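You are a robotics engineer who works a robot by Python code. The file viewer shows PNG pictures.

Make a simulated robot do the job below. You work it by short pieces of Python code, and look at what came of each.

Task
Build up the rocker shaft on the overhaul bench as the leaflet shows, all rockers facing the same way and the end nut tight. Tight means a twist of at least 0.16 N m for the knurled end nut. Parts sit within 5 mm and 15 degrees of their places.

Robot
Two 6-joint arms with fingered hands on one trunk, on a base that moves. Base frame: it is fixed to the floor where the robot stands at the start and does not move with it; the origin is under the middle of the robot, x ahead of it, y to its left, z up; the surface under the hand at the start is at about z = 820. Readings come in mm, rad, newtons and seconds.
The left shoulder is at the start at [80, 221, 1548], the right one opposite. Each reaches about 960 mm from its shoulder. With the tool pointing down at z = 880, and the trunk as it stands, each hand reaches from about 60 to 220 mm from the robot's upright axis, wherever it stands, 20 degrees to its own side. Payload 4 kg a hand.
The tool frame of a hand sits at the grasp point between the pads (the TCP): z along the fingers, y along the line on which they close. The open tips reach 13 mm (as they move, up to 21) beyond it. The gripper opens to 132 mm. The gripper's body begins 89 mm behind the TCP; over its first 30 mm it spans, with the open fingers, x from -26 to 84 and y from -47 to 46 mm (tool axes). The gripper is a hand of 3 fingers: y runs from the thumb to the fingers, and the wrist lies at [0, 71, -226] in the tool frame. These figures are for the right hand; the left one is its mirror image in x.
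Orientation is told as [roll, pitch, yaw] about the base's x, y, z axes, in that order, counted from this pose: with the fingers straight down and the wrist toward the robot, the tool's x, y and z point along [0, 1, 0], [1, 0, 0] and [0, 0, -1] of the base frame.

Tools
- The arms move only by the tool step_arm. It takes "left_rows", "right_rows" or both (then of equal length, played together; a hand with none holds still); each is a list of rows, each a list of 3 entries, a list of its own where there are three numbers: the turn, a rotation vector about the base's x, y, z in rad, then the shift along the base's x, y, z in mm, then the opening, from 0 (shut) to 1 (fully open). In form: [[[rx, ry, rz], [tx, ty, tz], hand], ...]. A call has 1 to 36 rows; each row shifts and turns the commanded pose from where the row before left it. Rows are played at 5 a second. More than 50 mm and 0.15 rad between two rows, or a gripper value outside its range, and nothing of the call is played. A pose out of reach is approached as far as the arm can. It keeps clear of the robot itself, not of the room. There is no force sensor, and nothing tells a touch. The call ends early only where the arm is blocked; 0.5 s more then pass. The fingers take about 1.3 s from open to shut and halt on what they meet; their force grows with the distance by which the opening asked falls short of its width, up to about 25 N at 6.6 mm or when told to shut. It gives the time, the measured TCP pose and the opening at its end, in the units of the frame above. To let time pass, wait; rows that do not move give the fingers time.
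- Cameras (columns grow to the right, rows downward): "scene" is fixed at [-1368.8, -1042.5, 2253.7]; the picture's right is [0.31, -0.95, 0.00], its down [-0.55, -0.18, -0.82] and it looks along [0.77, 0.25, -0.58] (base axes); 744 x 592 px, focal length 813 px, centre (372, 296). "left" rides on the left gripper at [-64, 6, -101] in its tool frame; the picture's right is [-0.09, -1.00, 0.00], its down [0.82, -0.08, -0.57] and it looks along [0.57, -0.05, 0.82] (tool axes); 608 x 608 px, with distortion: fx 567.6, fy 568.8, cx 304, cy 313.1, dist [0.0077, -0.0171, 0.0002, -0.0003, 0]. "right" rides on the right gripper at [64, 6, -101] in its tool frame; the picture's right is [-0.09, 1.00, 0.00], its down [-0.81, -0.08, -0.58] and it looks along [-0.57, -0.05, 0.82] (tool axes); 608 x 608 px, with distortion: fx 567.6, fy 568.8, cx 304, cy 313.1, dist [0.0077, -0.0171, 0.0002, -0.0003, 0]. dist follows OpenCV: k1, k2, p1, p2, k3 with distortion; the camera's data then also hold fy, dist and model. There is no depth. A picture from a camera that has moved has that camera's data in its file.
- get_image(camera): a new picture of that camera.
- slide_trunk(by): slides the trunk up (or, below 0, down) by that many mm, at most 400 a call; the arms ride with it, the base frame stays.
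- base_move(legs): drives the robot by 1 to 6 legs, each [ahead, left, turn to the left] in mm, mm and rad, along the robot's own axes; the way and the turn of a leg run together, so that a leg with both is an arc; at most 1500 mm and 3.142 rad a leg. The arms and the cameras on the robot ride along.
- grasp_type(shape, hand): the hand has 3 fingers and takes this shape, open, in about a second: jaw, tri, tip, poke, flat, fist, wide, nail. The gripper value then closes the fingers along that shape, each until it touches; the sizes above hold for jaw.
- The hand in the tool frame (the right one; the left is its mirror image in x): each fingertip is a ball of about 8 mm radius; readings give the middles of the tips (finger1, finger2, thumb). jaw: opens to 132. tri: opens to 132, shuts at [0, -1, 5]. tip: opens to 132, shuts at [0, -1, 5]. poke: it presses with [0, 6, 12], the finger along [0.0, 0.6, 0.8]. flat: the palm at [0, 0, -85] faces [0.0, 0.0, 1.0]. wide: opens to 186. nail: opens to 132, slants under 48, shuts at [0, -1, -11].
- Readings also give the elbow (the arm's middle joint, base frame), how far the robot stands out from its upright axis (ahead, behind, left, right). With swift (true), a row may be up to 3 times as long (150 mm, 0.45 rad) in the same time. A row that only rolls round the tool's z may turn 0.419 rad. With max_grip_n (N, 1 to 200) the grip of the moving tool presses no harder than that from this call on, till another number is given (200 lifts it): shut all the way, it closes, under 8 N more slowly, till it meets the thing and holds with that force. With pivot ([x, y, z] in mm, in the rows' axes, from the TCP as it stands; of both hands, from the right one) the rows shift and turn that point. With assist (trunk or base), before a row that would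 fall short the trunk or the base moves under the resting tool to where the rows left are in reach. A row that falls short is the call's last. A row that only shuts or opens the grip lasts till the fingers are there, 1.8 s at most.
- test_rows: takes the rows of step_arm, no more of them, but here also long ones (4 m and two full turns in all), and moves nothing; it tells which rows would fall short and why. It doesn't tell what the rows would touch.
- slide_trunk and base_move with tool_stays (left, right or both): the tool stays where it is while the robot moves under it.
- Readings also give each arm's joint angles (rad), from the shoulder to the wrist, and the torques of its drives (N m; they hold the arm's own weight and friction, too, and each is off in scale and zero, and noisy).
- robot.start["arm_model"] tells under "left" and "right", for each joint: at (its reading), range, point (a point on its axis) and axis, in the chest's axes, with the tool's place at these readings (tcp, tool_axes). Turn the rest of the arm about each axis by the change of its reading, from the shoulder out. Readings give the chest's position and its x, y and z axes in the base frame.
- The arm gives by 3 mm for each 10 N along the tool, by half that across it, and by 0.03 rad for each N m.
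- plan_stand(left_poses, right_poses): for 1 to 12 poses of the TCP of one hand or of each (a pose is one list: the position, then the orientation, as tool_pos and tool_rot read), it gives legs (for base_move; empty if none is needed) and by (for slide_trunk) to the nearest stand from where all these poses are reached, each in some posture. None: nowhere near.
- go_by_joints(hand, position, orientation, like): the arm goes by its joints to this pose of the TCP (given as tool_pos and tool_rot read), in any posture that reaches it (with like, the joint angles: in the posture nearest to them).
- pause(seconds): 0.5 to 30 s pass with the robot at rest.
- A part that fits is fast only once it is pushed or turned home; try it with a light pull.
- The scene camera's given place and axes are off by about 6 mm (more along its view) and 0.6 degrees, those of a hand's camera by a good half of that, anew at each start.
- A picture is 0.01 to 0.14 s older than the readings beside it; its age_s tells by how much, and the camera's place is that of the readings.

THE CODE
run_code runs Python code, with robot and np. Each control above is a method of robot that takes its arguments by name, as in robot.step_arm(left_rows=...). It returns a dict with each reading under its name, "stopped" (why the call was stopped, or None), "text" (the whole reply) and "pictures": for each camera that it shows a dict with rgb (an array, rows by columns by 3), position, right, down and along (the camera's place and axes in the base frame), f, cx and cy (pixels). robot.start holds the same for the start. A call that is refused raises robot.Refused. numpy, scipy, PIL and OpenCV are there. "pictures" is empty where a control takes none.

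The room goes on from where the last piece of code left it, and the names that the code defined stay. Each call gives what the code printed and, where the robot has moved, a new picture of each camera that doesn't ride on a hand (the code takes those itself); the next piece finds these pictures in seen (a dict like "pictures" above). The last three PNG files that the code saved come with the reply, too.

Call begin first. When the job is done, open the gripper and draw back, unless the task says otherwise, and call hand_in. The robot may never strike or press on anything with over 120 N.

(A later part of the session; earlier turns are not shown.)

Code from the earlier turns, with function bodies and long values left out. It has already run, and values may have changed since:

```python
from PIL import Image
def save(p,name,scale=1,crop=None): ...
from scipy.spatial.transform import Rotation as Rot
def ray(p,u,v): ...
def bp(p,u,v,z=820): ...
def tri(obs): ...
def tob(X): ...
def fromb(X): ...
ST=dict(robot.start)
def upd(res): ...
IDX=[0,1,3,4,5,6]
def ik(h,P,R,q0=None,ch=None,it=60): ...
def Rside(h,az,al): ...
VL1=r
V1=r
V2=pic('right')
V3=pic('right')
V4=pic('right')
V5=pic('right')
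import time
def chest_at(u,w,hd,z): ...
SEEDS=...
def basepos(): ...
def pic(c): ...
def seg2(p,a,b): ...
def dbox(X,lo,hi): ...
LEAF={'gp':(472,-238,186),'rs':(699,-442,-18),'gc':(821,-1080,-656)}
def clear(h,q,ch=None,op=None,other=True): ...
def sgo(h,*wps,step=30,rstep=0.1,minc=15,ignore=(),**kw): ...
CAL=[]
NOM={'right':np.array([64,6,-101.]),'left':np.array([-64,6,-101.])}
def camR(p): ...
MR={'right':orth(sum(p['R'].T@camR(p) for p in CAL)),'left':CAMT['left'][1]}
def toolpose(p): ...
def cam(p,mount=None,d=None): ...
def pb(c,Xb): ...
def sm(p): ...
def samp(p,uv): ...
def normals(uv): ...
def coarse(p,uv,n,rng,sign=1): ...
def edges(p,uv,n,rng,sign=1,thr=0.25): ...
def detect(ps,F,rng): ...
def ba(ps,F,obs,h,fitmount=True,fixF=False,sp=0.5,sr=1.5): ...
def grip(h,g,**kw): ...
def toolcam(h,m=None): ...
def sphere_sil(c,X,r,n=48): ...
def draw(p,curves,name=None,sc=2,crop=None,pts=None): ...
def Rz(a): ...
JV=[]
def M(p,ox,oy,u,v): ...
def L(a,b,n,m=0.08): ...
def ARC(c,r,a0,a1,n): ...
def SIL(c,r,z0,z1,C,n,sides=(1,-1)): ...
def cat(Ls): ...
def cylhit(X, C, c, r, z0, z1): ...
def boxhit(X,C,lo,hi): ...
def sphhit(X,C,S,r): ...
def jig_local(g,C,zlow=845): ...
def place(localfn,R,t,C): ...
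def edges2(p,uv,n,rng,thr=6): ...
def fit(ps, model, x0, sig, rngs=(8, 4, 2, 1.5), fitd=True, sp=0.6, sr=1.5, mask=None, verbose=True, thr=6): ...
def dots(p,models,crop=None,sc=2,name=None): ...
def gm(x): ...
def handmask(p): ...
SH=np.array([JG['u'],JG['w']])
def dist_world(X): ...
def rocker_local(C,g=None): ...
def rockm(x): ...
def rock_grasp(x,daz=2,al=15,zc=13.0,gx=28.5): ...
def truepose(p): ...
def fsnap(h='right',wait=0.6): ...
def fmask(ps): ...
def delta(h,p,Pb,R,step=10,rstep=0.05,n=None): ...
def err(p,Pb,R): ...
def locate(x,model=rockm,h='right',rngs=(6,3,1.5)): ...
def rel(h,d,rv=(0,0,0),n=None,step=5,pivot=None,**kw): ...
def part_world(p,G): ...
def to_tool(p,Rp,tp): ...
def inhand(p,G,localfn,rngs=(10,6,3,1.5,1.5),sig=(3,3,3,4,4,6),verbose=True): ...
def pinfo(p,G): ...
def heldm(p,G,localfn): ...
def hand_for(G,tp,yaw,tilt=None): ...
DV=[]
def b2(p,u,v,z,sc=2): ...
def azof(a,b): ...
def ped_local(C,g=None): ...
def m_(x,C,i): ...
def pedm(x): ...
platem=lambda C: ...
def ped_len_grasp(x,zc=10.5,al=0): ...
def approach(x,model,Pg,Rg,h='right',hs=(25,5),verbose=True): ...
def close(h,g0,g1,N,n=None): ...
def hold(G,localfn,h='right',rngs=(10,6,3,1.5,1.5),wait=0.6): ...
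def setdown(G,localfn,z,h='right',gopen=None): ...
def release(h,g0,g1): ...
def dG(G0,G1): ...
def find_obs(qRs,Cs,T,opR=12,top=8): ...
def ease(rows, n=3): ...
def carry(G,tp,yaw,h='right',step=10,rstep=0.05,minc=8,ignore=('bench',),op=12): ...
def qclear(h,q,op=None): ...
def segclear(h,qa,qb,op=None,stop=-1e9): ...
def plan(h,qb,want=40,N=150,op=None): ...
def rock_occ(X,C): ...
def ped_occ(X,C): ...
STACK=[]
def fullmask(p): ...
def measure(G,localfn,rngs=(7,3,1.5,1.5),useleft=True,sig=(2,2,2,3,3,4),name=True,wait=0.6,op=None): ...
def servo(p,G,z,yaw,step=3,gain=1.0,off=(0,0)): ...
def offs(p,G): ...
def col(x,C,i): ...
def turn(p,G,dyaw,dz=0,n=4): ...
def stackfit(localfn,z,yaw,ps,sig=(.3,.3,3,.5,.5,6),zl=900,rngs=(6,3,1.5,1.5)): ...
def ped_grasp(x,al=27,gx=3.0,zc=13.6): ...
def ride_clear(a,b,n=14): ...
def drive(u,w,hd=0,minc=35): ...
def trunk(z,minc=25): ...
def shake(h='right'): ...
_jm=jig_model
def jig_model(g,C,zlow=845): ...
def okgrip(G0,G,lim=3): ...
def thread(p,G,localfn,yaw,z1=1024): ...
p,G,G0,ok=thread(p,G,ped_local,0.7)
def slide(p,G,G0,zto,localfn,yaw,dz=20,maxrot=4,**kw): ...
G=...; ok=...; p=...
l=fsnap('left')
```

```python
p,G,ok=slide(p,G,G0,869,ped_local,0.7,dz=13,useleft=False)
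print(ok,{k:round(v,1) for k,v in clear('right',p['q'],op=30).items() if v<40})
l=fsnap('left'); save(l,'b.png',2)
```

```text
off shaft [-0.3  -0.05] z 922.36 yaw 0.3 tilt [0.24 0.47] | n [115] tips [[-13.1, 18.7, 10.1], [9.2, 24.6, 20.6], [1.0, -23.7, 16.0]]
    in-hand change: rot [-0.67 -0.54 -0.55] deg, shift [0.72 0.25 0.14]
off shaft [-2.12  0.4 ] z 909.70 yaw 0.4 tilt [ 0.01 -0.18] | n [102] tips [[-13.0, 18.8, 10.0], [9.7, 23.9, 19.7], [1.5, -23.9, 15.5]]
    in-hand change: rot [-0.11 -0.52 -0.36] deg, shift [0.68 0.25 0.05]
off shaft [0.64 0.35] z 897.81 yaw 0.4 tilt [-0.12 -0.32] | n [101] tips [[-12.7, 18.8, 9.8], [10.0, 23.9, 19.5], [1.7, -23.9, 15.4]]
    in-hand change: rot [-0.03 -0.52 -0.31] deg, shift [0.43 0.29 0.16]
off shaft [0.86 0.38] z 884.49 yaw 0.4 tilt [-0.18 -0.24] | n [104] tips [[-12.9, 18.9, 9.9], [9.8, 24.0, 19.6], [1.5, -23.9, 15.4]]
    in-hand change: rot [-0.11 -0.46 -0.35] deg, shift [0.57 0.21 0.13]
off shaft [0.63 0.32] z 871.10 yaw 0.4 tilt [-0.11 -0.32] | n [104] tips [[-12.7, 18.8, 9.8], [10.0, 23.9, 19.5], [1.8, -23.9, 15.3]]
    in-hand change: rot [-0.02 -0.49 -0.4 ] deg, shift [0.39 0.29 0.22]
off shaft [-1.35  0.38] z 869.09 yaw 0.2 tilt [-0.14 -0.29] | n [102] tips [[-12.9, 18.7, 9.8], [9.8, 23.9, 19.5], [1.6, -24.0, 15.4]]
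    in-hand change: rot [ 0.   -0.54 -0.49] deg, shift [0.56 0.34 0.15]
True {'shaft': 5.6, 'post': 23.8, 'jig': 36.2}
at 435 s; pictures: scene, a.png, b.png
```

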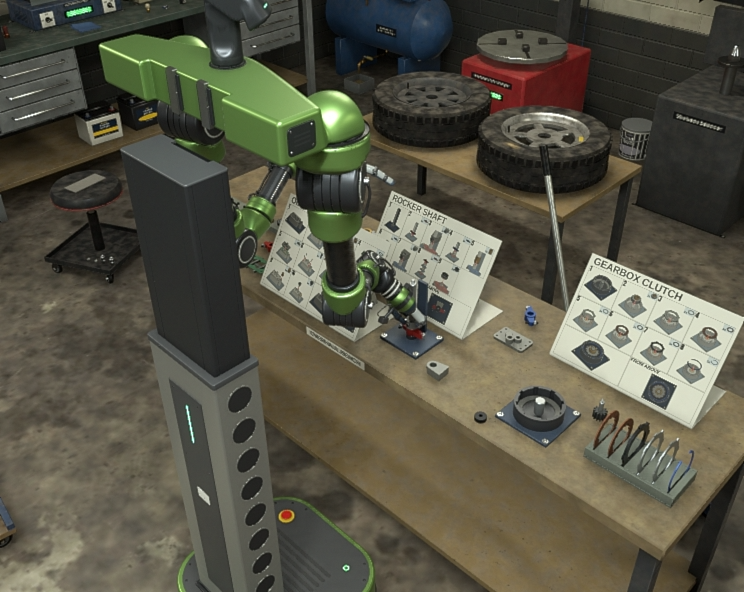

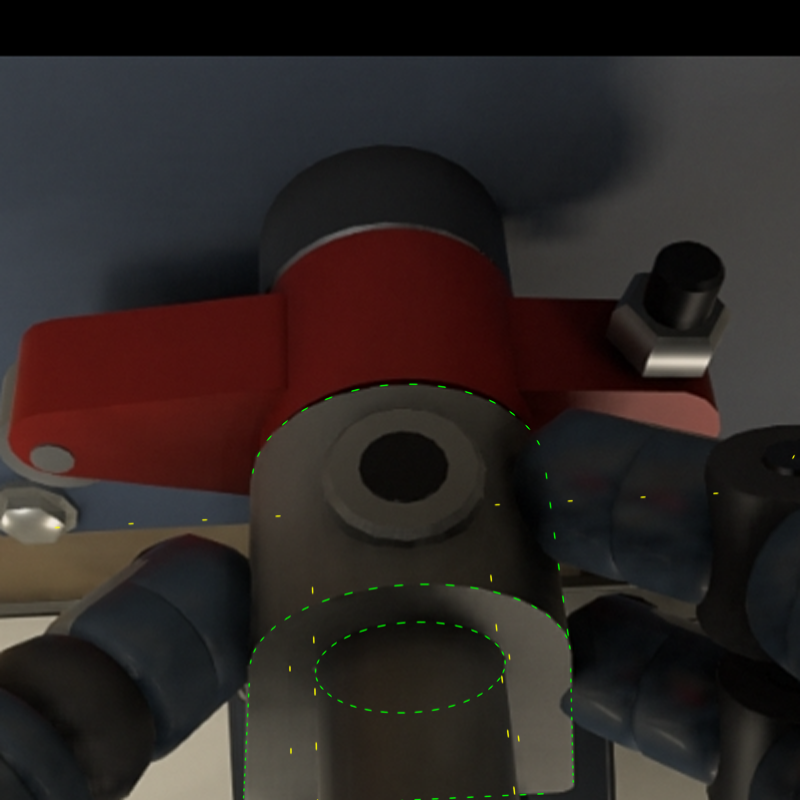

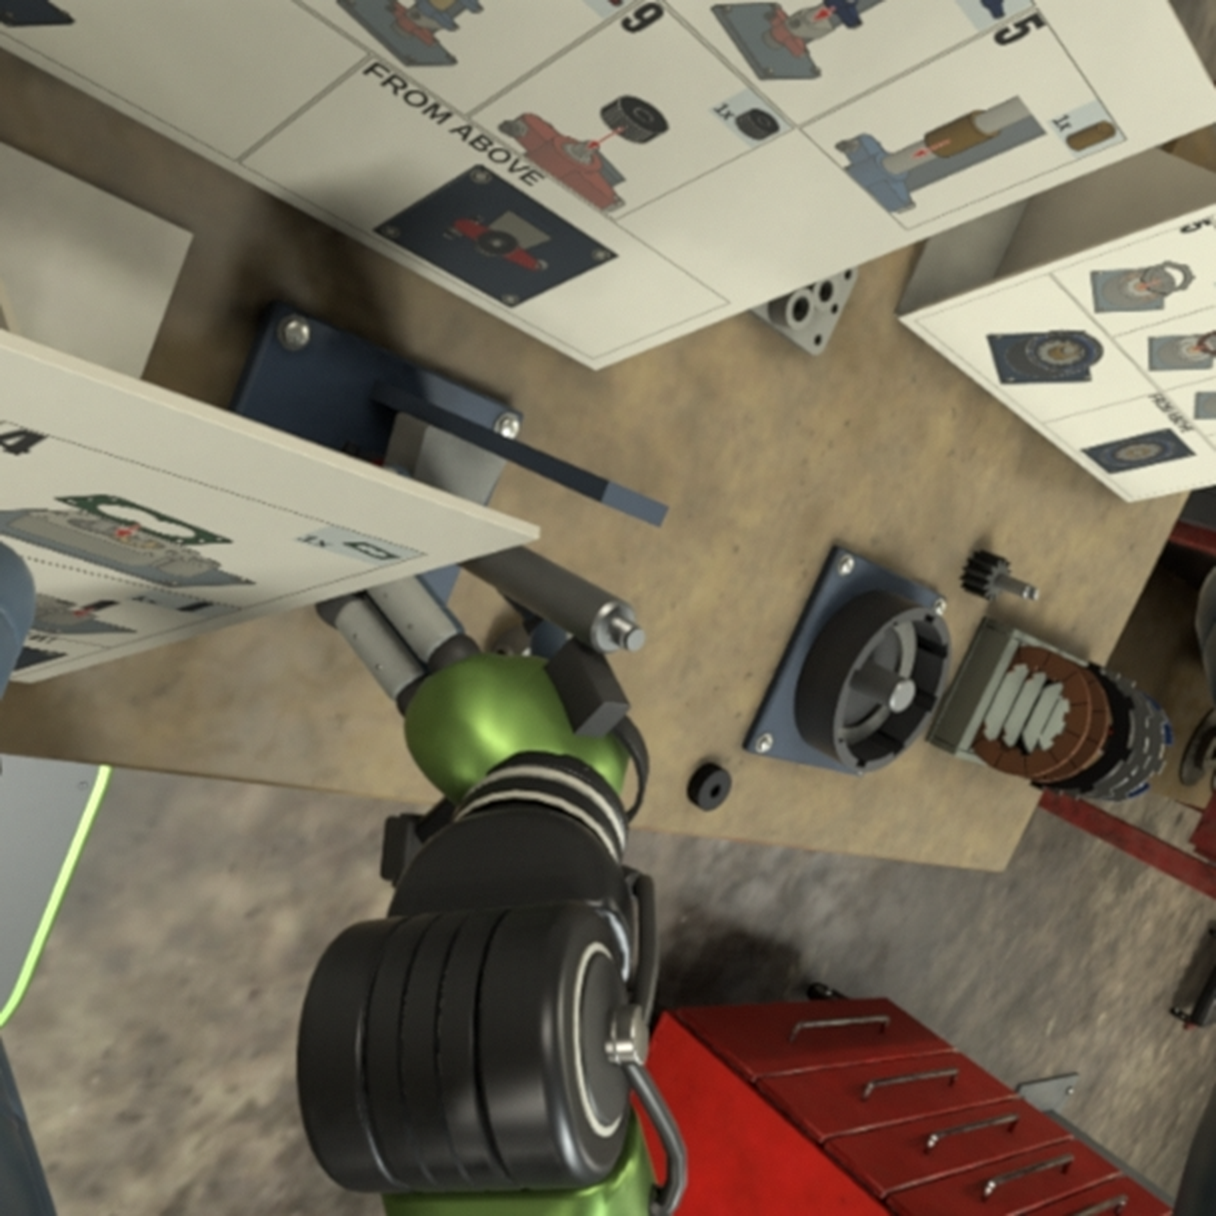

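```python
release('right',0.24,0.42)
upd(robot.pause(seconds=0.5))
rel('right',[-6,0,10],step=4); rel('right',[-45,0,25],step=10)
grip('right',0.8)
p=fsnap(); STACK.clear()
S2=stackfit(ped_local,867,0.5,[p]); 
STACK.append(S2); S1=stackfit(rocker_local,844.8,-92.5,[p]); STACK[:]=[S1,S2]
save(p,'a.png',1.5)
```

```text
seated: off [0.16 0.03] z 868.63 yaw 0.7 tilt [ 0.08 -0.11]
seated: off [0.14 0.54] z 846.77 yaw -93.9 tilt [0.01 0.9 ]
at 442 s; pictures: scene, a.png
```

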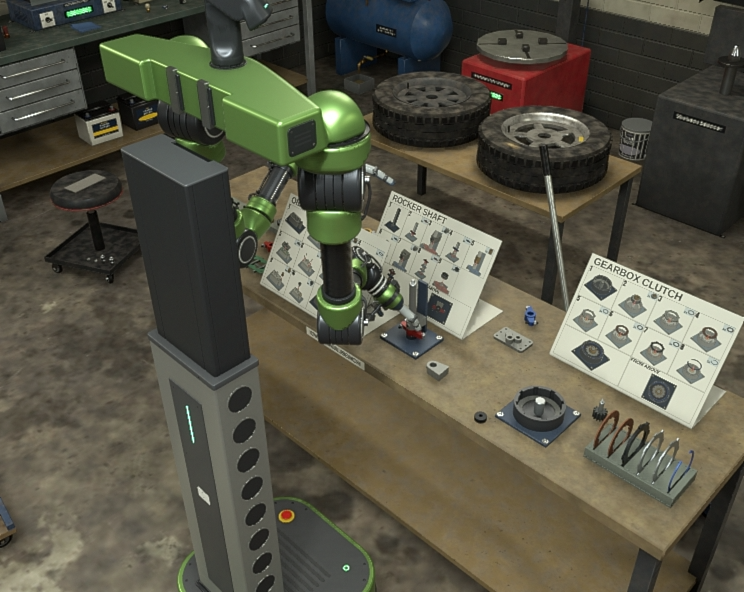

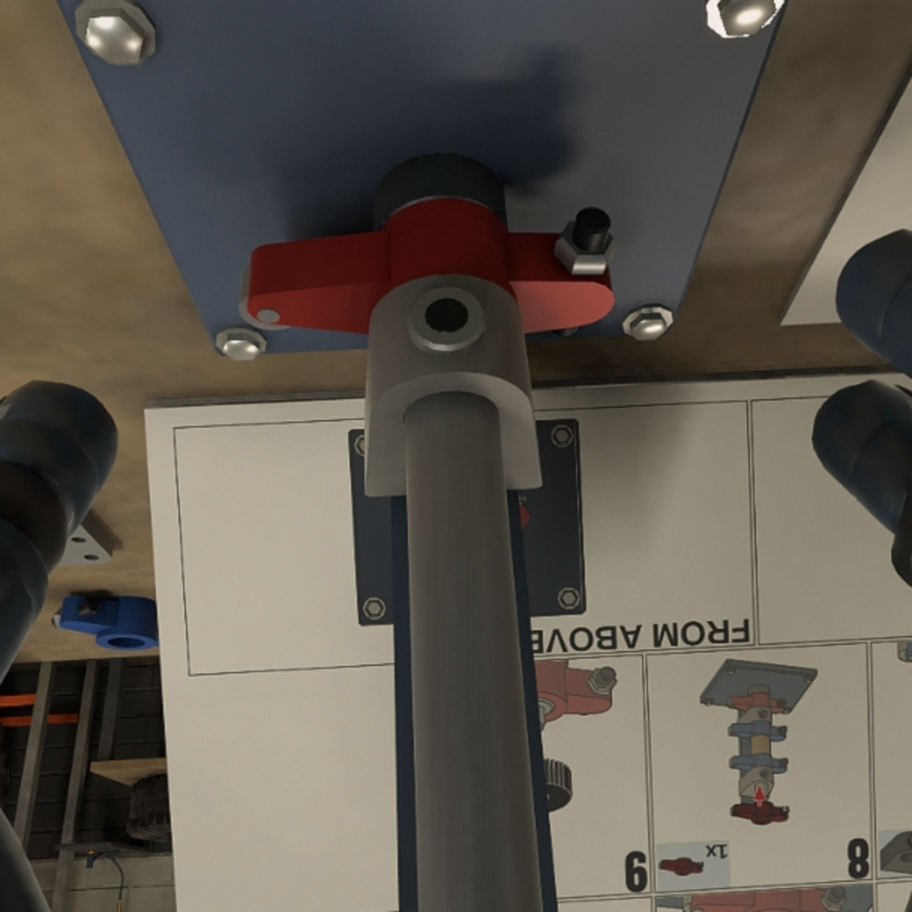

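```python
rel('right',[-10,-25,0],step=10)
grip('right',0.05); tipl=np.array([-12,11.3,4.2])
Rn_=Rside('right',180,-25)
def tip_pose(X,R,tl): return np.array(X,float)-tob(R@tl),R
P1,_=tip_pose([565,SH[1]-36,875],Rn_,tipl); P2,_=tip_pose([577,SH[1]-36,856.5],Rn_,tipl)
ok=sgo('right',(P1,Rn_),(P2,Rn_),step=10,minc=2,op=6)
def rock_yaw(idx,ps,yaw=None):
    keep=list(STACK); f,R_,t_=keep[idx]; STACK[:]=[s_ for i,s_ in enumerate(keep) if i!=idx]
    y=np.degrees(np.arctan2(R_[1,0],R_[0,0])) if yaw is None else yaw
    try: S=stackfit(f,t_[2],y,ps,sig=(.2,.2,.7,.3,.3,6),rngs=(9,5,2.5,1.5))
    finally: STACK[:]=keep
    STACK[idx]=S; return np.degrees(np.arctan2(S[1][1,0],S[1][0,0]))
p=fsnap(); p['op']=6; y=rock_yaw(0,[p]); Pt,Rt=truepose(p); print(Pt+tob(Rt@p['tips'][1]))
save(p,'b.png',1.5)
```

```text
right n 9 q [-0.6   0.11  1.16 -0.8  -1.45 -0.64] err 0.0 mar 0.44 jump 0.04 {'jig': 5, 'shaft': 13, 'bench': 18, 'ped1': 31, 'post': 54}
seated: off [-0.09 -0.03] z 844.33 yaw -93.3 tilt [-0.08 -0.08]
[ 575.15 -376.    855.43]
at 448 s; pictures: scene, a.png, b.png
```

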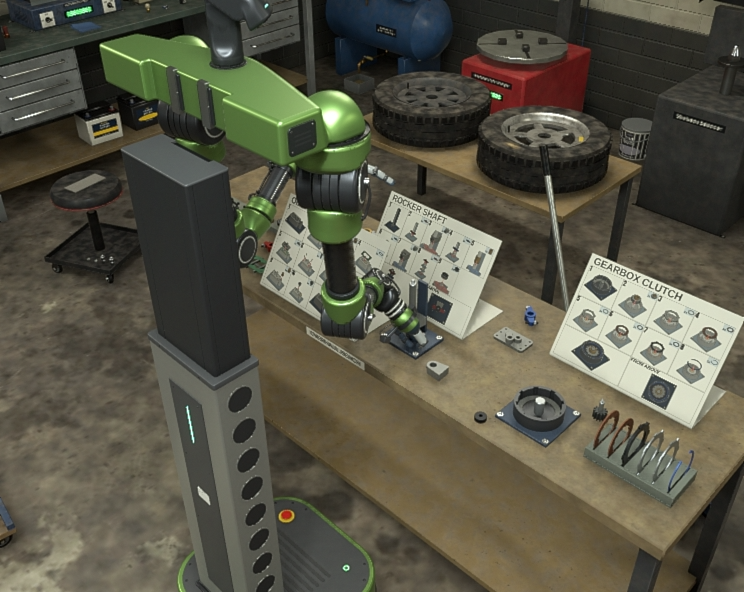

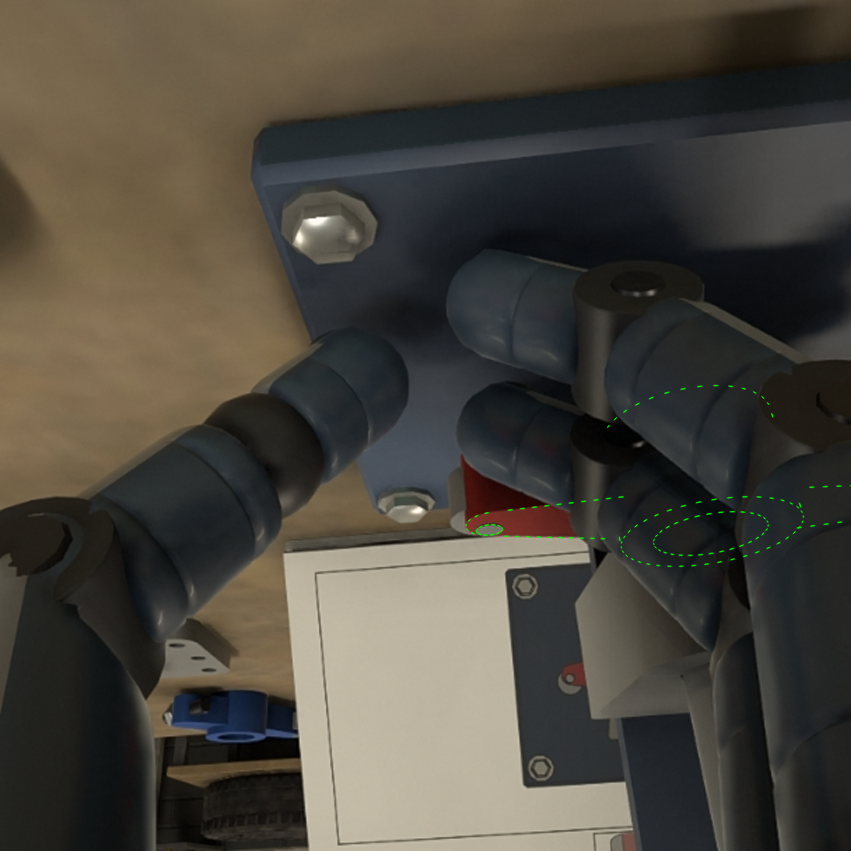

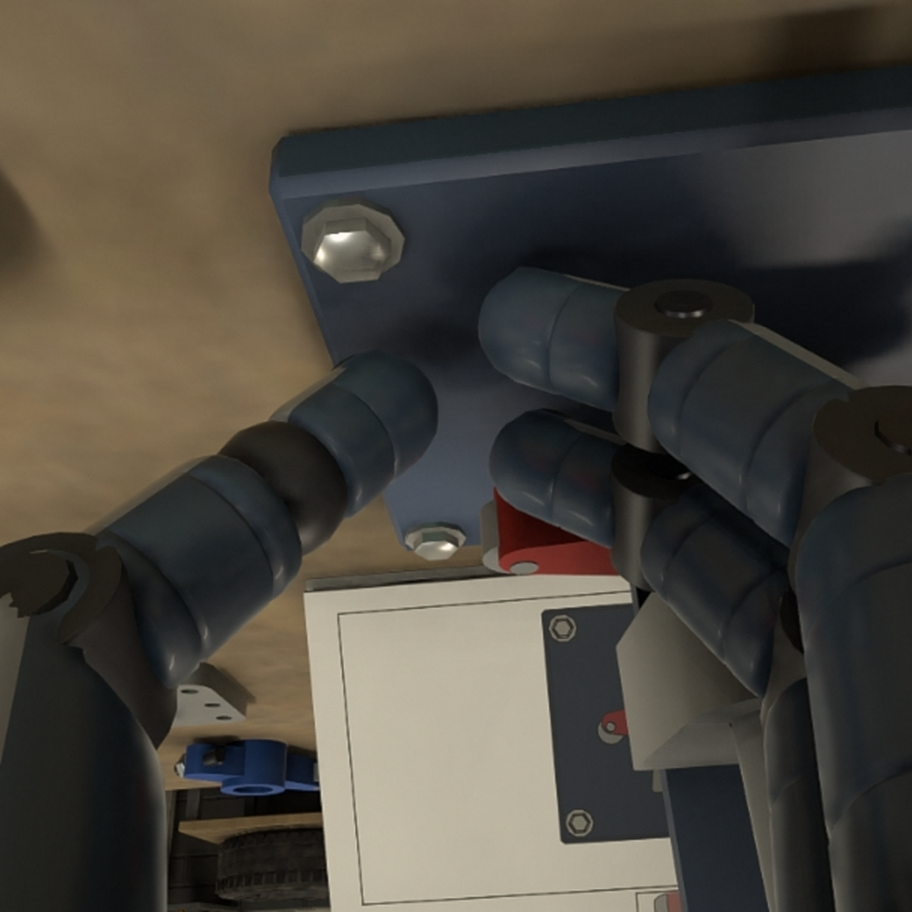

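```python
Rn_=Rside('right',205,-25); P2,_=tip_pose([578,SH[1]-36,857],Rn_,tipl)
ok=sgo('right',(P2,Rn_),step=10,rstep=0.07,minc=2,op=6)
for k in range(5):
    p=fsnap(); p['op']=6; y=rock_yaw(0,[p]); Pt,Rt=truepose(p); X=Pt+tob(Rt@p['tips'][1]); print(X)
    if y>-88.5: break
    rel('right',[np.clip(586.3-X[0],1,4.5),0,0],n=3)
rel('right',[-30,-5,15],step=8); grip('right',0.8); rel('right',[-10,20,25],step=10)
p=fsnap(); y=rock_yaw(0,[p])
```

```text
right n 7 q [-0.5   0.    1.29 -0.84 -1.09 -1.02] err 0.0 mar 0.60 jump 0.06 {'jig': 5, 'shaft': 15, 'bench': 18, 'ped1': 30, 'post': 54}
seated: off [0.07 0.04] z 845.54 yaw -91.0 tilt [0.16 0.16]
[ 580.75 -373.91  856.24]
seated: off [-0.03  0.18] z 846.50 yaw -90.8 tilt [-0.06  0.29]
[ 585.17 -373.    857.27]
seated: off [-0.04  0.16] z 846.65 yaw -90.0 tilt [-0.02  0.24]
[ 586.03 -372.65  856.5 ]
seated: off [-0.07  0.16] z 846.59 yaw -89.7 tilt [0.1  0.16]
[ 586.61 -372.35  854.69]
seated: off [-0.11  0.23] z 846.54 yaw -84.8 tilt [-0.03  0.25]
[ 588.09 -372.4   856.45]
seated: off [ 0.16 -0.01] z 847.04 yaw -84.7 tilt [0.1  0.11]
at 462 s; pictures: scene, a.png
```

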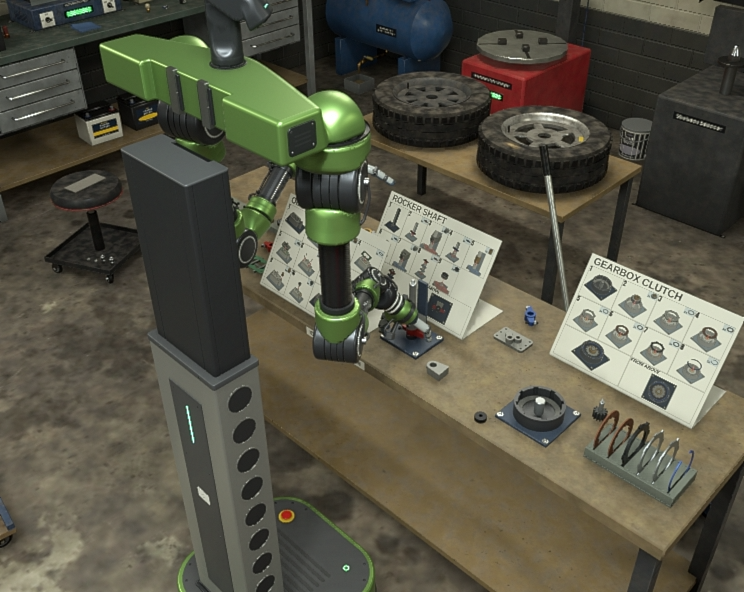

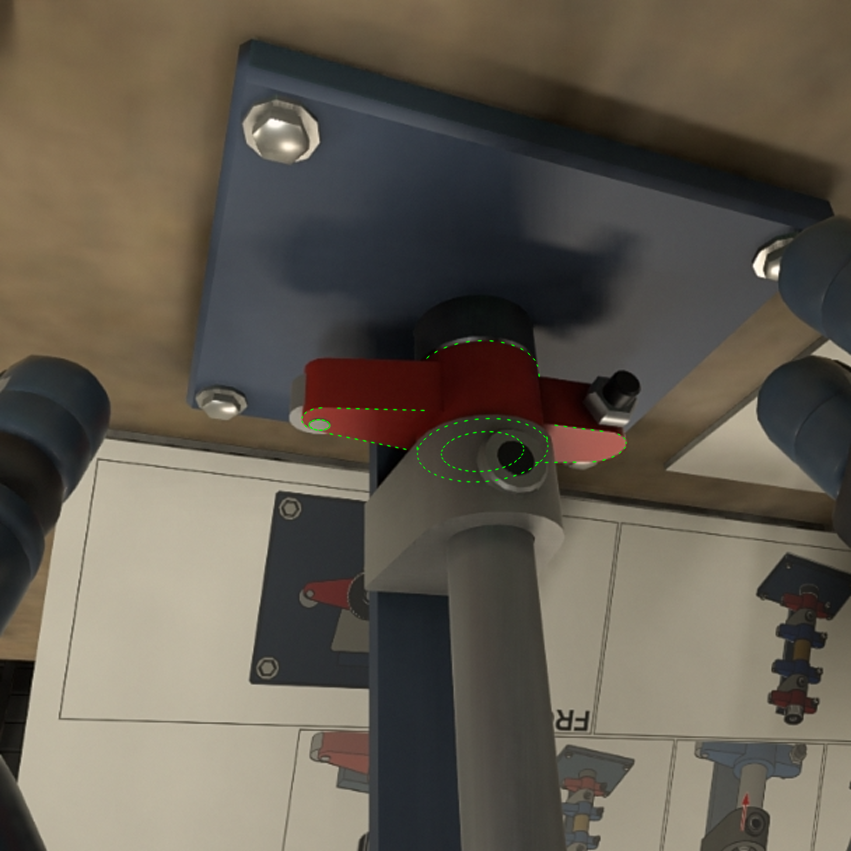

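```python
def Rtilt(az,al,be=0,h='right'):
    R=Rside(h,az,al); return R@Rot.from_euler('x',np.radians(be)).as_matrix()
def gpose(mid,R): return np.array(mid,float)-tob(R@[0,0,4.8]),R
def ik_fast(h,Pb,R,ch):
    cp,cR=ch; pc=cR.T@(fromb(Pb)-cp); sg=1 if h=='left' else -1
    W=cR.T@(fromb(Pb)+R@[0,71,-226]-cp)
    if np.linalg.norm(W-[74,sg*221,0])>712: return []
    a=np.arctan2(W[1]-sg*221,W[0]-74)*sg; out=[]
    for s_ in SEEDS[:5]:
        q0=s_.copy(); q0[0]=np.clip(a,-1.8,1.8); q0[1]=0.6; q0[3]=0.9
        q,e,m=ik(h,fromb(Pb)+[0,0,3],R,q0,ch,it=25)
        if e<0.5 and q[5]<0: return [(q,m)]
    return []
def search(mid,oris,stands,op,top=12,ign=('bench',)):
    out=[]
    for st in stands:
        ch=chest_at(*st)
        for o in oris:
            Pb,R=gpose(mid,Rtilt(*o))
            for q,m in ik_fast('right',Pb,R,ch):
                if m<0.12: continue
                D=clear('right',q,ch,op=op,other=False); D={k:v for k,v in D.items() if k not in ign}; k=min(D,key=D.get)
                out.append((D[k],k,st,o,q,m))
    out.sort(key=lambda t:-min(t[0],60)-20*min(t[5],0.5))
    for o in out[:top]: print(round(o[0]),o[1],o[2],o[3],o[4][IDX],round(o[5],2))
    return out
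t0=time.time()
print('blue'); rb=search([916,-520,831],[(az,al,0) for az in (41,221) for al in (-15,-8,0,8,15)],[(120,w,hd,z) for w,hd in [(-300,0),(-380,0),(-450,0),(-380,30),(-450,30),(-520,30),(-520,60),(-600,60)] for z in (1300,1380,1460)],52)
print('spacer'); rsps=search([955,-302,838],[(az,al,be) for az in (20,40,60,80,100) for al in (30,45) for be in (0,)]+[(az,al,0) for az in (220,240,260,280,300) for al in (-30,-45)],[(120,w,hd,z) for w,hd in [(-400,0),(-450,30),(-520,30),(-520,60),(-600,60),(-600,85),(-680,85)] for z in (1250,1330,1410)],46,top=20)
print(time.time()-t0)
```

```text
blue
32 gc (120, -600, 60, 1380) (41, 0, 0) [ 0.93  0.74  0.75  0.59 -1.88  1.04] 0.13
14 rs (120, -300, 0, 1380) (221, -15, 0) [-0.02  0.81  0.58 -0.52 -0.82 -1.92] 0.55
14 rs (120, -520, 30, 1460) (221, -15, 0) [ 0.22  0.54  0.83 -0.67 -0.96 -1.61] 0.79
14 rs (120, -380, 0, 1300) (221, -15, 0) [-0.15  0.79  0.87 -0.51 -1.11 -1.94] 0.84
14 rs (120, -450, 30, 1300) (221, -15, 0) [ 0.34  0.46  1.43 -0.48 -1.33 -2.03] 0.67
14 rs (120, -520, 60, 1380) (221, -15, 0) [ 0.92  0.27  1.49 -0.48 -1.19 -2.02] 0.82
14 rs (120, -380, 30, 1380) (221, -15, 0) [ 0.47  0.41  1.27 -0.45 -1.09 -2.06] 0.91
14 rs (120, -380, 30, 1460) (221, -15, 0) [ 0.47  0.45  0.99 -0.53 -0.87 -1.91] 0.95
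14 rs (120, -450, 30, 1380) (221, -15, 0) [ 0.34  0.44  1.23 -0.52 -1.14 -1.92] 0.87
14 rs (120, -600, 60, 1300) (221, -15, 0) [ 0.76  0.35  1.6  -0.53 -1.43 -1.98] 0.57
14 rs (120, -520, 30, 1300) (221, -15, 0) [ 0.22  0.51  1.35 -0.55 -1.37 -1.91] 0.64
14 rs (120, -520, 60, 1460) (221, -15, 0) [ 0.93  0.28  1.24 -0.54 -0.98 -1.89] 0.94
spacer
22 rsg0 (120, -600, 60, 1330) (60, 45, 0) [ 0.77  0.71  0.78  0.99 -1.58  0.46] 0.42
22 rsg0 (120, -680, 85, 1330) (60, 45, 0) [ 1.24  0.69  0.8   0.99 -1.62  0.45] 0.39
22 rsg0 (120, -600, 60, 1250) (60, 45, 0) [ 0.77  0.68  1.05  1.01 -1.72  0.67] 0.29
22 rsg0 (120, -680, 85, 1250) (60, 45, 0) [ 1.24  0.67  1.07  1.01 -1.75  0.66] 0.25
20 rs (120, -450, 30, 1250) (60, 45, 0) [ 0.33  0.86  0.72  0.99 -1.71  0.5 ] 0.3
23 rsg0 (120, -600, 60, 1250) (280, -45, 0) [ 0.76  0.62  1.17  0.6  -0.96 -2.86] 0.15
14 rs (120, -520, 60, 1330) (60, 45, 0) [ 0.9   0.63  0.91  0.98 -1.72  0.44] 0.28
15 rs (120, -520, 60, 1250) (60, 45, 0) [ 0.9   0.63  1.15  1.03 -1.85  0.64] 0.16
9 rs (120, -600, 85, 1330) (60, 45, 0) [ 1.37  0.63  0.91  0.98 -1.75  0.42] 0.25
11 rs (120, -600, 85, 1250) (60, 45, 0) [ 1.37  0.63  1.15  1.03 -1.88  0.63] 0.13
2 rs (120, -600, 60, 1250) (40, 45, 0) [ 0.71  0.52  1.33  0.92 -1.46  0.99] 0.55
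1 rs (120, -520, 30, 1250) (40, 45, 0) [ 0.17  0.71  1.    0.94 -1.36  0.89] 0.65
0 rs (120, -520, 30, 1330) (40, 45, 0) [ 0.17  0.75  0.7   1.   -1.21  0.66] 0.66
0 rs (120, -600, 60, 1330) (40, 45, 0) [ 0.71  0.51  1.12  0.96 -1.32  0.81] 0.68
0 rs (120, -680, 85, 1250) (40, 45, 0) [ 1.19  0.51  1.35  0.93 -1.49  0.98] 0.52
6 rs (120, -520, 60, 1410) (280, -45, 0) [ 0.89  0.64  0.66  1.   -0.71  2.83] 0.17
-2 rs (120, -600, 60, 1410) (40, 45, 0) [ 0.71  0.57  0.78  1.04 -1.17  0.56] 0.75
-3 rs (120, -680, 85, 1330) (40, 45, 0) [ 1.19  0.49  1.14  0.96 -1.36  0.79] 0.65
2 rs (120, -600, 85, 1410) (280, -45, 0) [ 1.36  0.63  0.67  1.01 -0.74  2.8 ] 0.2
-4 rs (120, -680, 85, 1410) (40, 45, 0) [ 1.19  0.55  0.82  1.03 -1.21  0.56] 0.68
3.7752480506896973
at 462 s; pictures: none, as the robot has not moved
```

```python
for q in (V1,V2,V3,V4,V5,VL1):
    q['cam']='right'; q['R']=camR(q)@MR['right'].T; q['P']=np.array(q['position'])-q['R']@NOM['right']
def T3(name,*obs,sc=2):
    X,e=tri([(cam(p),(u-0.5)/sc,(v-0.5)/sc) for p,u,v in obs]); print(name,tob(X),e); return tob(X)
T3('rs bottom',(V1,921,589),(V2,543,540),(V3,157,442),(V4,369,964))
T3('gc bottom',(V2,1059,188),(V3,659,96),(V4,897,611),(DV[1],448,853))
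T3('rs foot',(V4,362,493),(V5,811,796),(V2,509,81),(CAL[10],910,976))
T3('gusset tip',(V4,172,533),(V5,610,802),(CAL[10],1146,970))
T3('spacer top',(V5,491,598),(CAL[10],1190,1128))
def leafcurves(c,n):
    u0,w0,w1=LEAF[n]; out=[pb(c,np.vstack([np.linspace(a,b,12) for a,b in zip(P_,P_[1:]+P_[:1])])) for P_ in 
      [[[u0,w0,820],[u0,w1,820],[u0+150,w1,1088],[u0+150,w0,1088]]]+[[[u0,wg,820],[u0+180,wg,820],[u0+110,wg,1015]] for wg in (w0+84,w1-84)]]
    return [np.clip(o,-2000,2600) for o in out]
a=draw(V5,leafcurves(cam(V5),'rs'),sc=1.5); b=draw(JV[2],leafcurves(cam(JV[2]),'gp'),sc=1.5)
Image.fromarray(np.hstack([a,b])).save('a.png')
sc_=pic('scene'); draw(sc_,leafcurves(sc_,'gp')+leafcurves(sc_,'rs')+leafcurves(sc_,'gc'),'b.png',sc=3,crop=(250,170,744,440))
```

```text
rs bottom [ 696.79 -441.1   824.17] [array([-0.9, -1. ]), array([ 2.6, -0.4]), array([-0.8,  1.9]), array([-0.9, -0.5])]
gc bottom [ 818.19 -655.06  825.25] [array([ 1.3, -0.4]), array([-0.4,  1. ]), array([-0.9, -1. ]), array([ 0.3, -0.5])]
rs foot [ 887.99 -439.42  822.68] [array([-0.7,  0.2]), array([ 0.3, -0.5]), array([0.4, 0.5]), array([-0.1,  0.2])]
gusset tip [ 877.12 -356.76  822.46] [array([-1.1,  0.6]), array([ 1.1, -0.6]), array([ 0. , -0.2])]
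spacer top [ 955.41 -303.5   851.78] [array([ 3.7, -1.8]), array([ 4.6, -0.4])]
at 462 s; pictures: a.png, b.png
```

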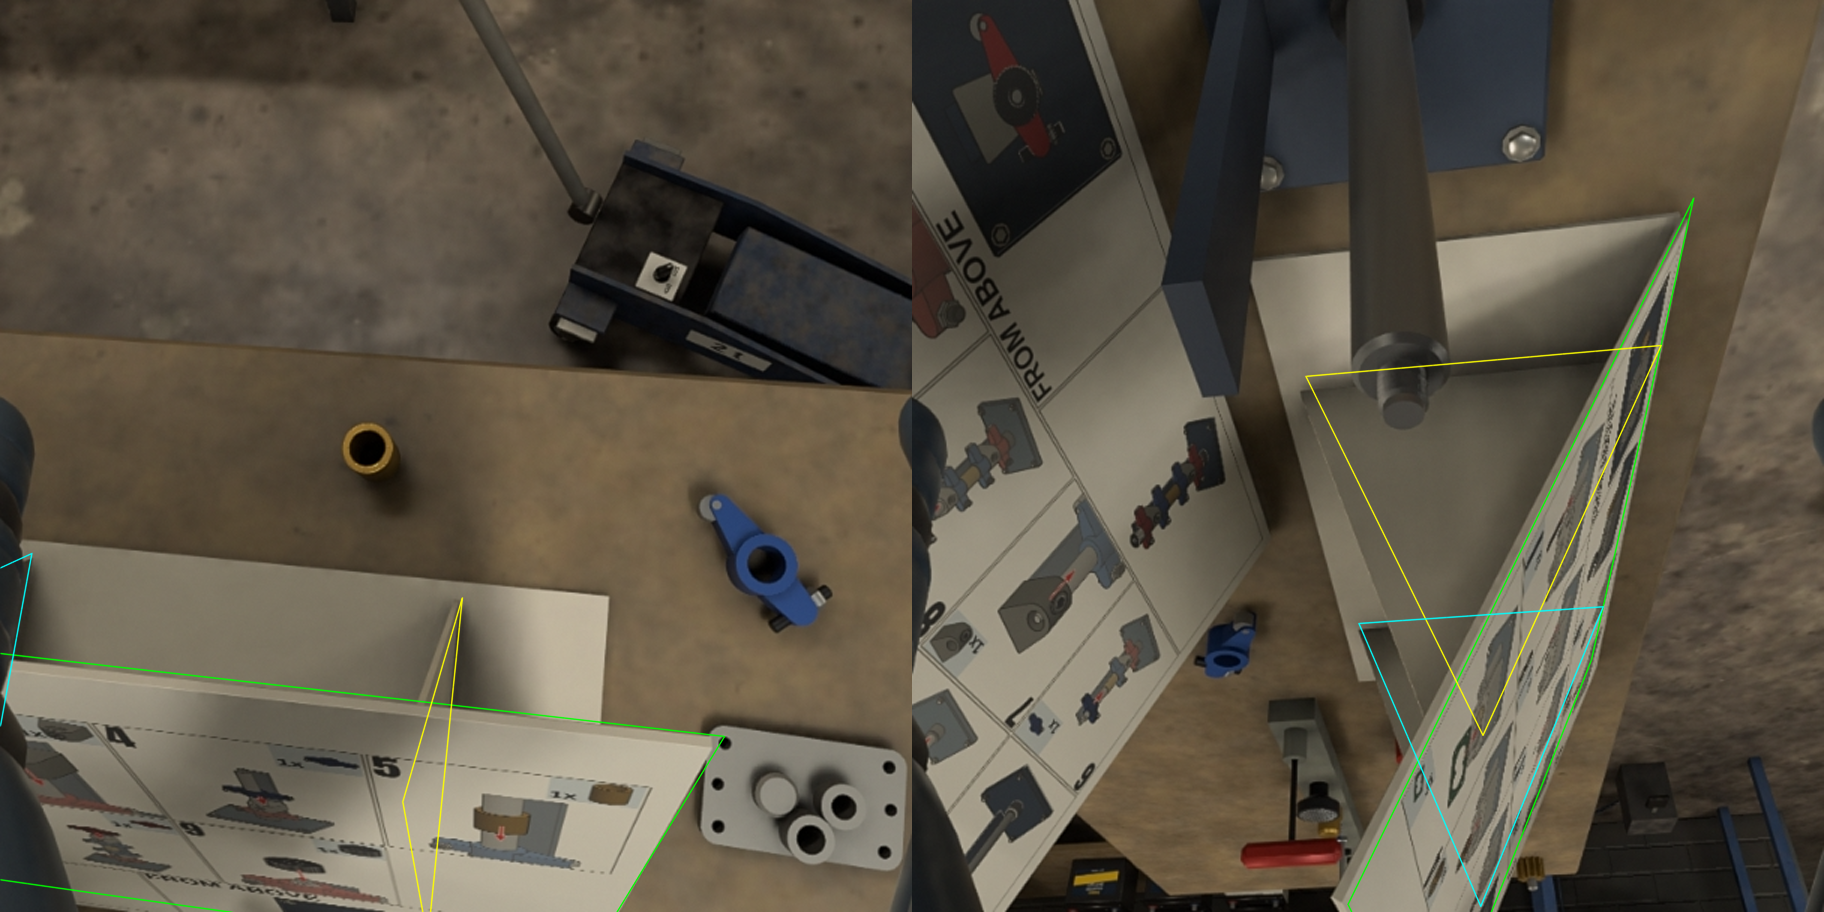

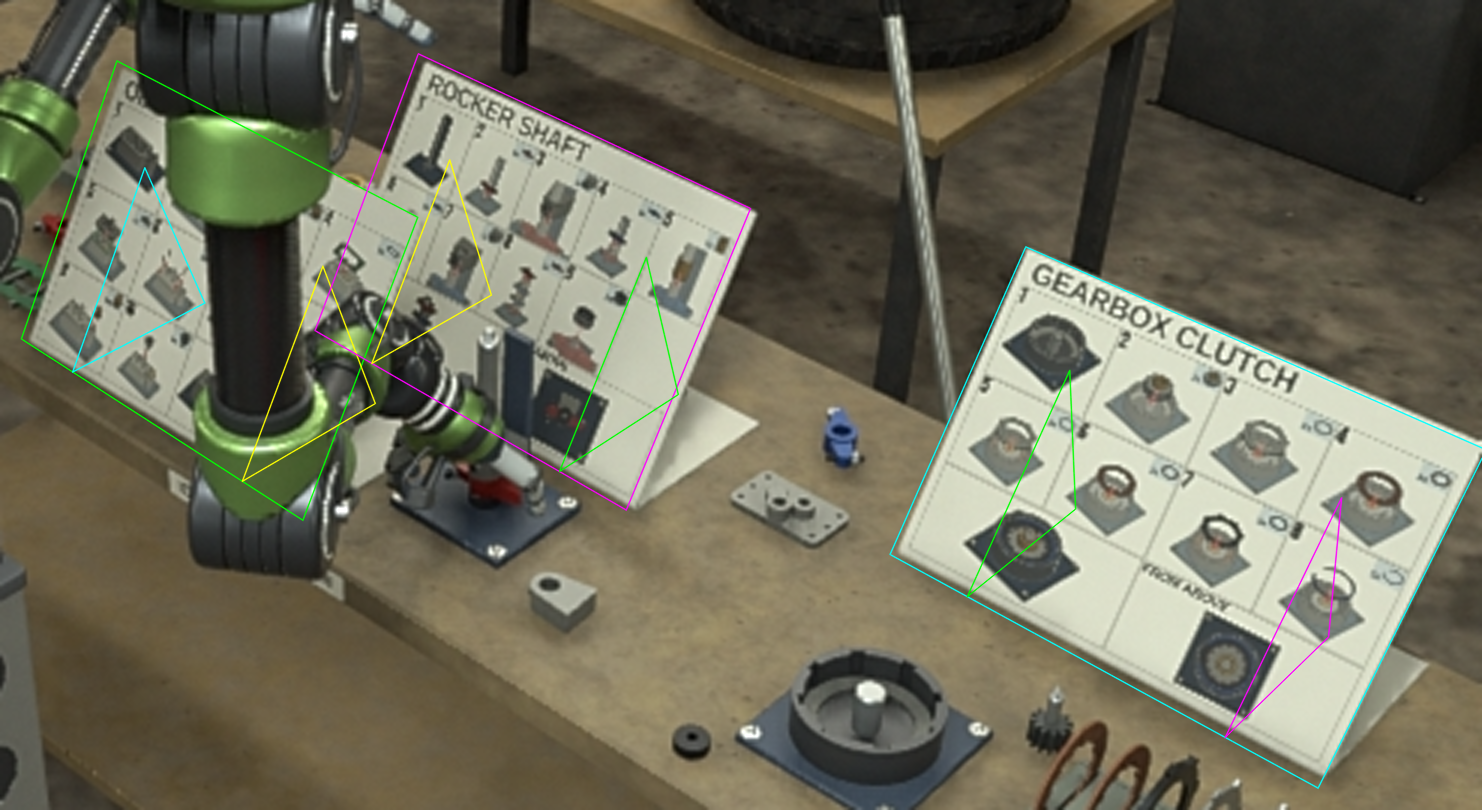

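```python
def bpplane(p,u,v,w):
    o,d=ray(cam(p),u,v); o=tob(o); d=tob(d); return o+d*(w-o[1])/d[1]
for w_ in (-152,-148): print(bpplane(JV[2],(1303-912)/1.5,395/1.5,w_),bpplane(JV[2],(1420-912)/1.5,735/1.5,w_))
print(bpplane(V5,610/2,802/2,-357),bpplane(V5,560/2,938/2,-355),bpplane(V5,570/2,938/2,-358))
print('jack base',tob(bp(cam(V5),390,137,150)))
o,d=ray(sc_,545,148); print([np.round(tob(o+d*(z-o[2])/d[2])) for z in (900,1000,1100,1200)])
X,e=tri([(sc_,560,265),(cam(V5),312,0)]); print(tob(X),e)
_dw2=dist_world
def dist_world(X):
    out=_dw2(X)
    for n,(u0,w0,w1) in LEAF.items():
        for k,wg in enumerate((w0+84,w1-84)):
            pp=X[:,[0,2]]; d2=np.minimum(seg2(pp,(u0+180,820),(u0+135,1061)),seg2(pp,(u0,820),(u0+135,1061)))
            ins=(pp[:,1]<820+(pp[:,0]-u0)*1.785)&(pp[:,1]<820+(u0+180-pp[:,0])*5.35); d2[ins]=0
            out[n+'g%d'%k]=np.hypot(d2,np.maximum(abs(X[:,1]-wg)-3,0))
    out['stack']=dbox(X,[SH[0]-22,SH[1]-48,820],[SH[0]+38,SH[1]+40,STACK[-1][2][2]+24])
    return out
stands=[(125,w,hd,z) for w,hd in [(-560,50),(-600,60),(-640,60),(-640,72),(-680,72),(-680,85),(-730,85)] for z in (1280,1340,1400)]
print('spacer'); rsps=search([955.4,-303,838],[(az,al,be) for az in (55,65,75,85) for al in (35,45,55) for be in (-12,0,12)],stands,44,top=14)
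print('blue'); rb=search([916,-520,831],[(az,al,be) for az in (41,221) for al in (-10,-5,0,5,10) for be in (-10,0,10)],stands,48)
```

```text
[ 653.15 -152.    831.85] [ 604.64 -152.   1012.92]
[ 653.89 -148.    827.84] [ 604.74 -148.   1011.28]
[ 876.24 -357.    835.03] [ 834.22 -355.    960.45] [ 834.6  -358.    960.91]
jack base [1459.97 -434.92  150.  ]
[array([1766.,   30.,  900.]), array([1581.,  -87., 1000.]), array([1395., -203., 1100.]), array([1209., -320., 1200.])]
[1375.24 -317.69  692.4 ] [array([-5.6,  2.3]), array([ 10.9, -14.9])]
spacer
33 rsg0 (125, -680, 72, 1280) (55, 35, 12) [ 0.94  0.92  0.55  1.02 -1.71  0.65] 0.3
29 rs (125, -600, 60, 1280) (55, 35, 12) [ 0.78  0.89  0.62  1.01 -1.77  0.65] 0.24
28 rs (125, -640, 72, 1280) (55, 35, 12) [ 1.    0.85  0.69  1.02 -1.79  0.68] 0.21
23 rsg0 (125, -640, 60, 1280) (55, 45, 12) [ 0.74  0.85  0.62  1.1  -1.66  0.51] 0.34
25 rsg0 (125, -680, 72, 1280) (75, 45, 0) [ 0.95  0.91  0.54  0.95 -1.76  0.3 ] 0.25
23 rsg0 (125, -730, 85, 1280) (55, 45, 12) [ 1.2   0.84  0.63  1.1  -1.68  0.51] 0.33
23 rsg0 (125, -680, 72, 1280) (55, 45, 12) [ 0.96  0.81  0.7   1.11 -1.69  0.54] 0.32
25 rs (125, -680, 85, 1280) (55, 35, 12) [ 1.24  0.87  0.65  1.01 -1.8   0.65] 0.2
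23 rsg0 (125, -560, 50, 1280) (55, 45, 12) [ 0.63  0.84  0.63  1.09 -1.72  0.48] 0.28
25 rsg0 (125, -600, 60, 1280) (75, 45, 0) [ 0.79  0.88  0.6   0.95 -1.81  0.3 ] 0.19
23 rsg0 (125, -600, 60, 1280) (55, 45, 12) [ 0.8   0.78  0.74  1.1  -1.74  0.53] 0.27
25 rsg0 (125, -640, 72, 1280) (75, 45, 0) [ 1.01  0.84  0.68  0.95 -1.84  0.33] 0.16
23 rsg0 (125, -640, 72, 1280) (55, 45, 12) [ 1.02  0.75  0.8   1.1  -1.76  0.55] 0.24
25 rsg0 (125, -680, 85, 1280) (75, 45, 0) [ 1.26  0.86  0.64  0.94 -1.85  0.3 ] 0.16
blue
47 plate (125, -640, 72, 1400) (41, -5, 0) [ 1.14  0.81  0.55  0.53 -1.82  1.02] 0.18
45 plate (125, -600, 60, 1400) (41, -10, -10) [ 0.84  0.81  0.56  0.38 -1.78  1.11] 0.23
45 plate (125, -680, 85, 1400) (41, -10, -10) [ 1.31  0.8   0.59  0.37 -1.8   1.09] 0.21
45 plate (125, -640, 72, 1400) (41, -10, -10) [ 1.06  0.78  0.64  0.38 -1.82  1.12] 0.19
42 plate (125, -640, 60, 1400) (41, -5, -10) [ 0.79  0.75  0.69  0.43 -1.75  1.14] 0.26
42 plate (125, -730, 85, 1400) (41, -5, -10) [ 1.25  0.75  0.69  0.43 -1.76  1.13] 0.25
42 plate (125, -560, 50, 1400) (41, -5, -10) [ 0.69  0.76  0.67  0.41 -1.77  1.08] 0.24
42 plate (125, -680, 72, 1400) (41, -5, -10) [ 1.01  0.72  0.75  0.43 -1.78  1.15] 0.23
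42 plate (125, -600, 60, 1400) (41, -5, -10) [ 0.86  0.71  0.77  0.42 -1.81  1.1 ] 0.2
42 plate (125, -680, 85, 1400) (41, -5, -10) [ 1.33  0.7   0.78  0.41 -1.83  1.07] 0.18
42 plate (125, -640, 72, 1400) (41, -5, -10) [ 1.08  0.68  0.82  0.41 -1.84  1.1 ] 0.17
40 plate (125, -640, 60, 1400) (41, 0, -10) [ 0.81  0.66  0.86  0.47 -1.76  1.13] 0.25
at 462 s; pictures: none, as the robot has not moved
```

```python
def dist_world(X):
    out=_dw2(X)
    for n,(u0,w0,w1) in LEAF.items():
        for k,wg in enumerate((w0+84,w1-84)):
            pp=X[:,[0,2]]; d2=np.minimum(seg2(pp,(u0+180,820),(u0+118,1030)),seg2(pp,(u0,820),(u0+118,1030)))
            ins=(pp[:,1]<820+(pp[:,0]-u0)*1.785)&(pp[:,1]<820+(u0+180-pp[:,0])*3.39); d2[ins]=0
            out[n+'g%d'%k]=np.hypot(d2,np.maximum(abs(X[:,1]-wg)-3,0))
    out['stack']=dbox(X,[SH[0]-22,SH[1]-48,820],[SH[0]+38,SH[1]+40,STACK[-1][2][2]+24])
    return out
print(ST['stands out'],basepos())
def rrect(a,b,r,z,u,w):
    P=[]
    for cx,cy,a0 in [(a-r,b-r,0),(-a+r,b-r,90),(-a+r,-b+r,180),(a-r,-b+r,270)]:
        P+=[[u+cx+r*np.cos(np.radians(a0+t)),w+cy+r*np.sin(np.radians(a0+t)),z] for t in range(0,91,15)]
    return np.array(P)
u_,w_,_=basepos()
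cur=[pb(sc_,rrect(290,270,110,z,u_,w_)) for z in (30,250)]
for z in (150,250): print(z,[np.round(tob(bp(sc_,*uv,z))) for uv in [(193,362),(400,540),(440,575)]])
print('leg',[np.round(tob(bp(sc_,190,392,0)))], [np.round(tob(bp(sc_,*uv,820))) for uv in [(400,378),(600,518)]])
draw(sc_,cur,'a.png',sc=3,crop=(130,300,520,592))
draw(V3,[pb(cam(V3),rrect(290,270,110,z,-17.2,-200.4)) for z in (30,250)],'b.png',sc=2,crop=(0,450,608,608))
```

```text
[611.0, 290.0, 394.0, 320.0] (np.float64(60.03831309555898), np.float64(-319.10131770432986), np.float64(0.3437746770784911))
150 [array([510., 731., 150.]), array([ 470., -451.,  150.]), array([ 463., -624.,  150.])]
250 [array([450., 623., 250.]), array([ 412., -503.,  250.]), array([ 405., -668.,  250.])]
leg [array([480., 743.,   0.])] [array([ 463., -439.,  820.]), array([  437., -1070.,   820.])]
at 462 s; pictures: a.png, b.png
```

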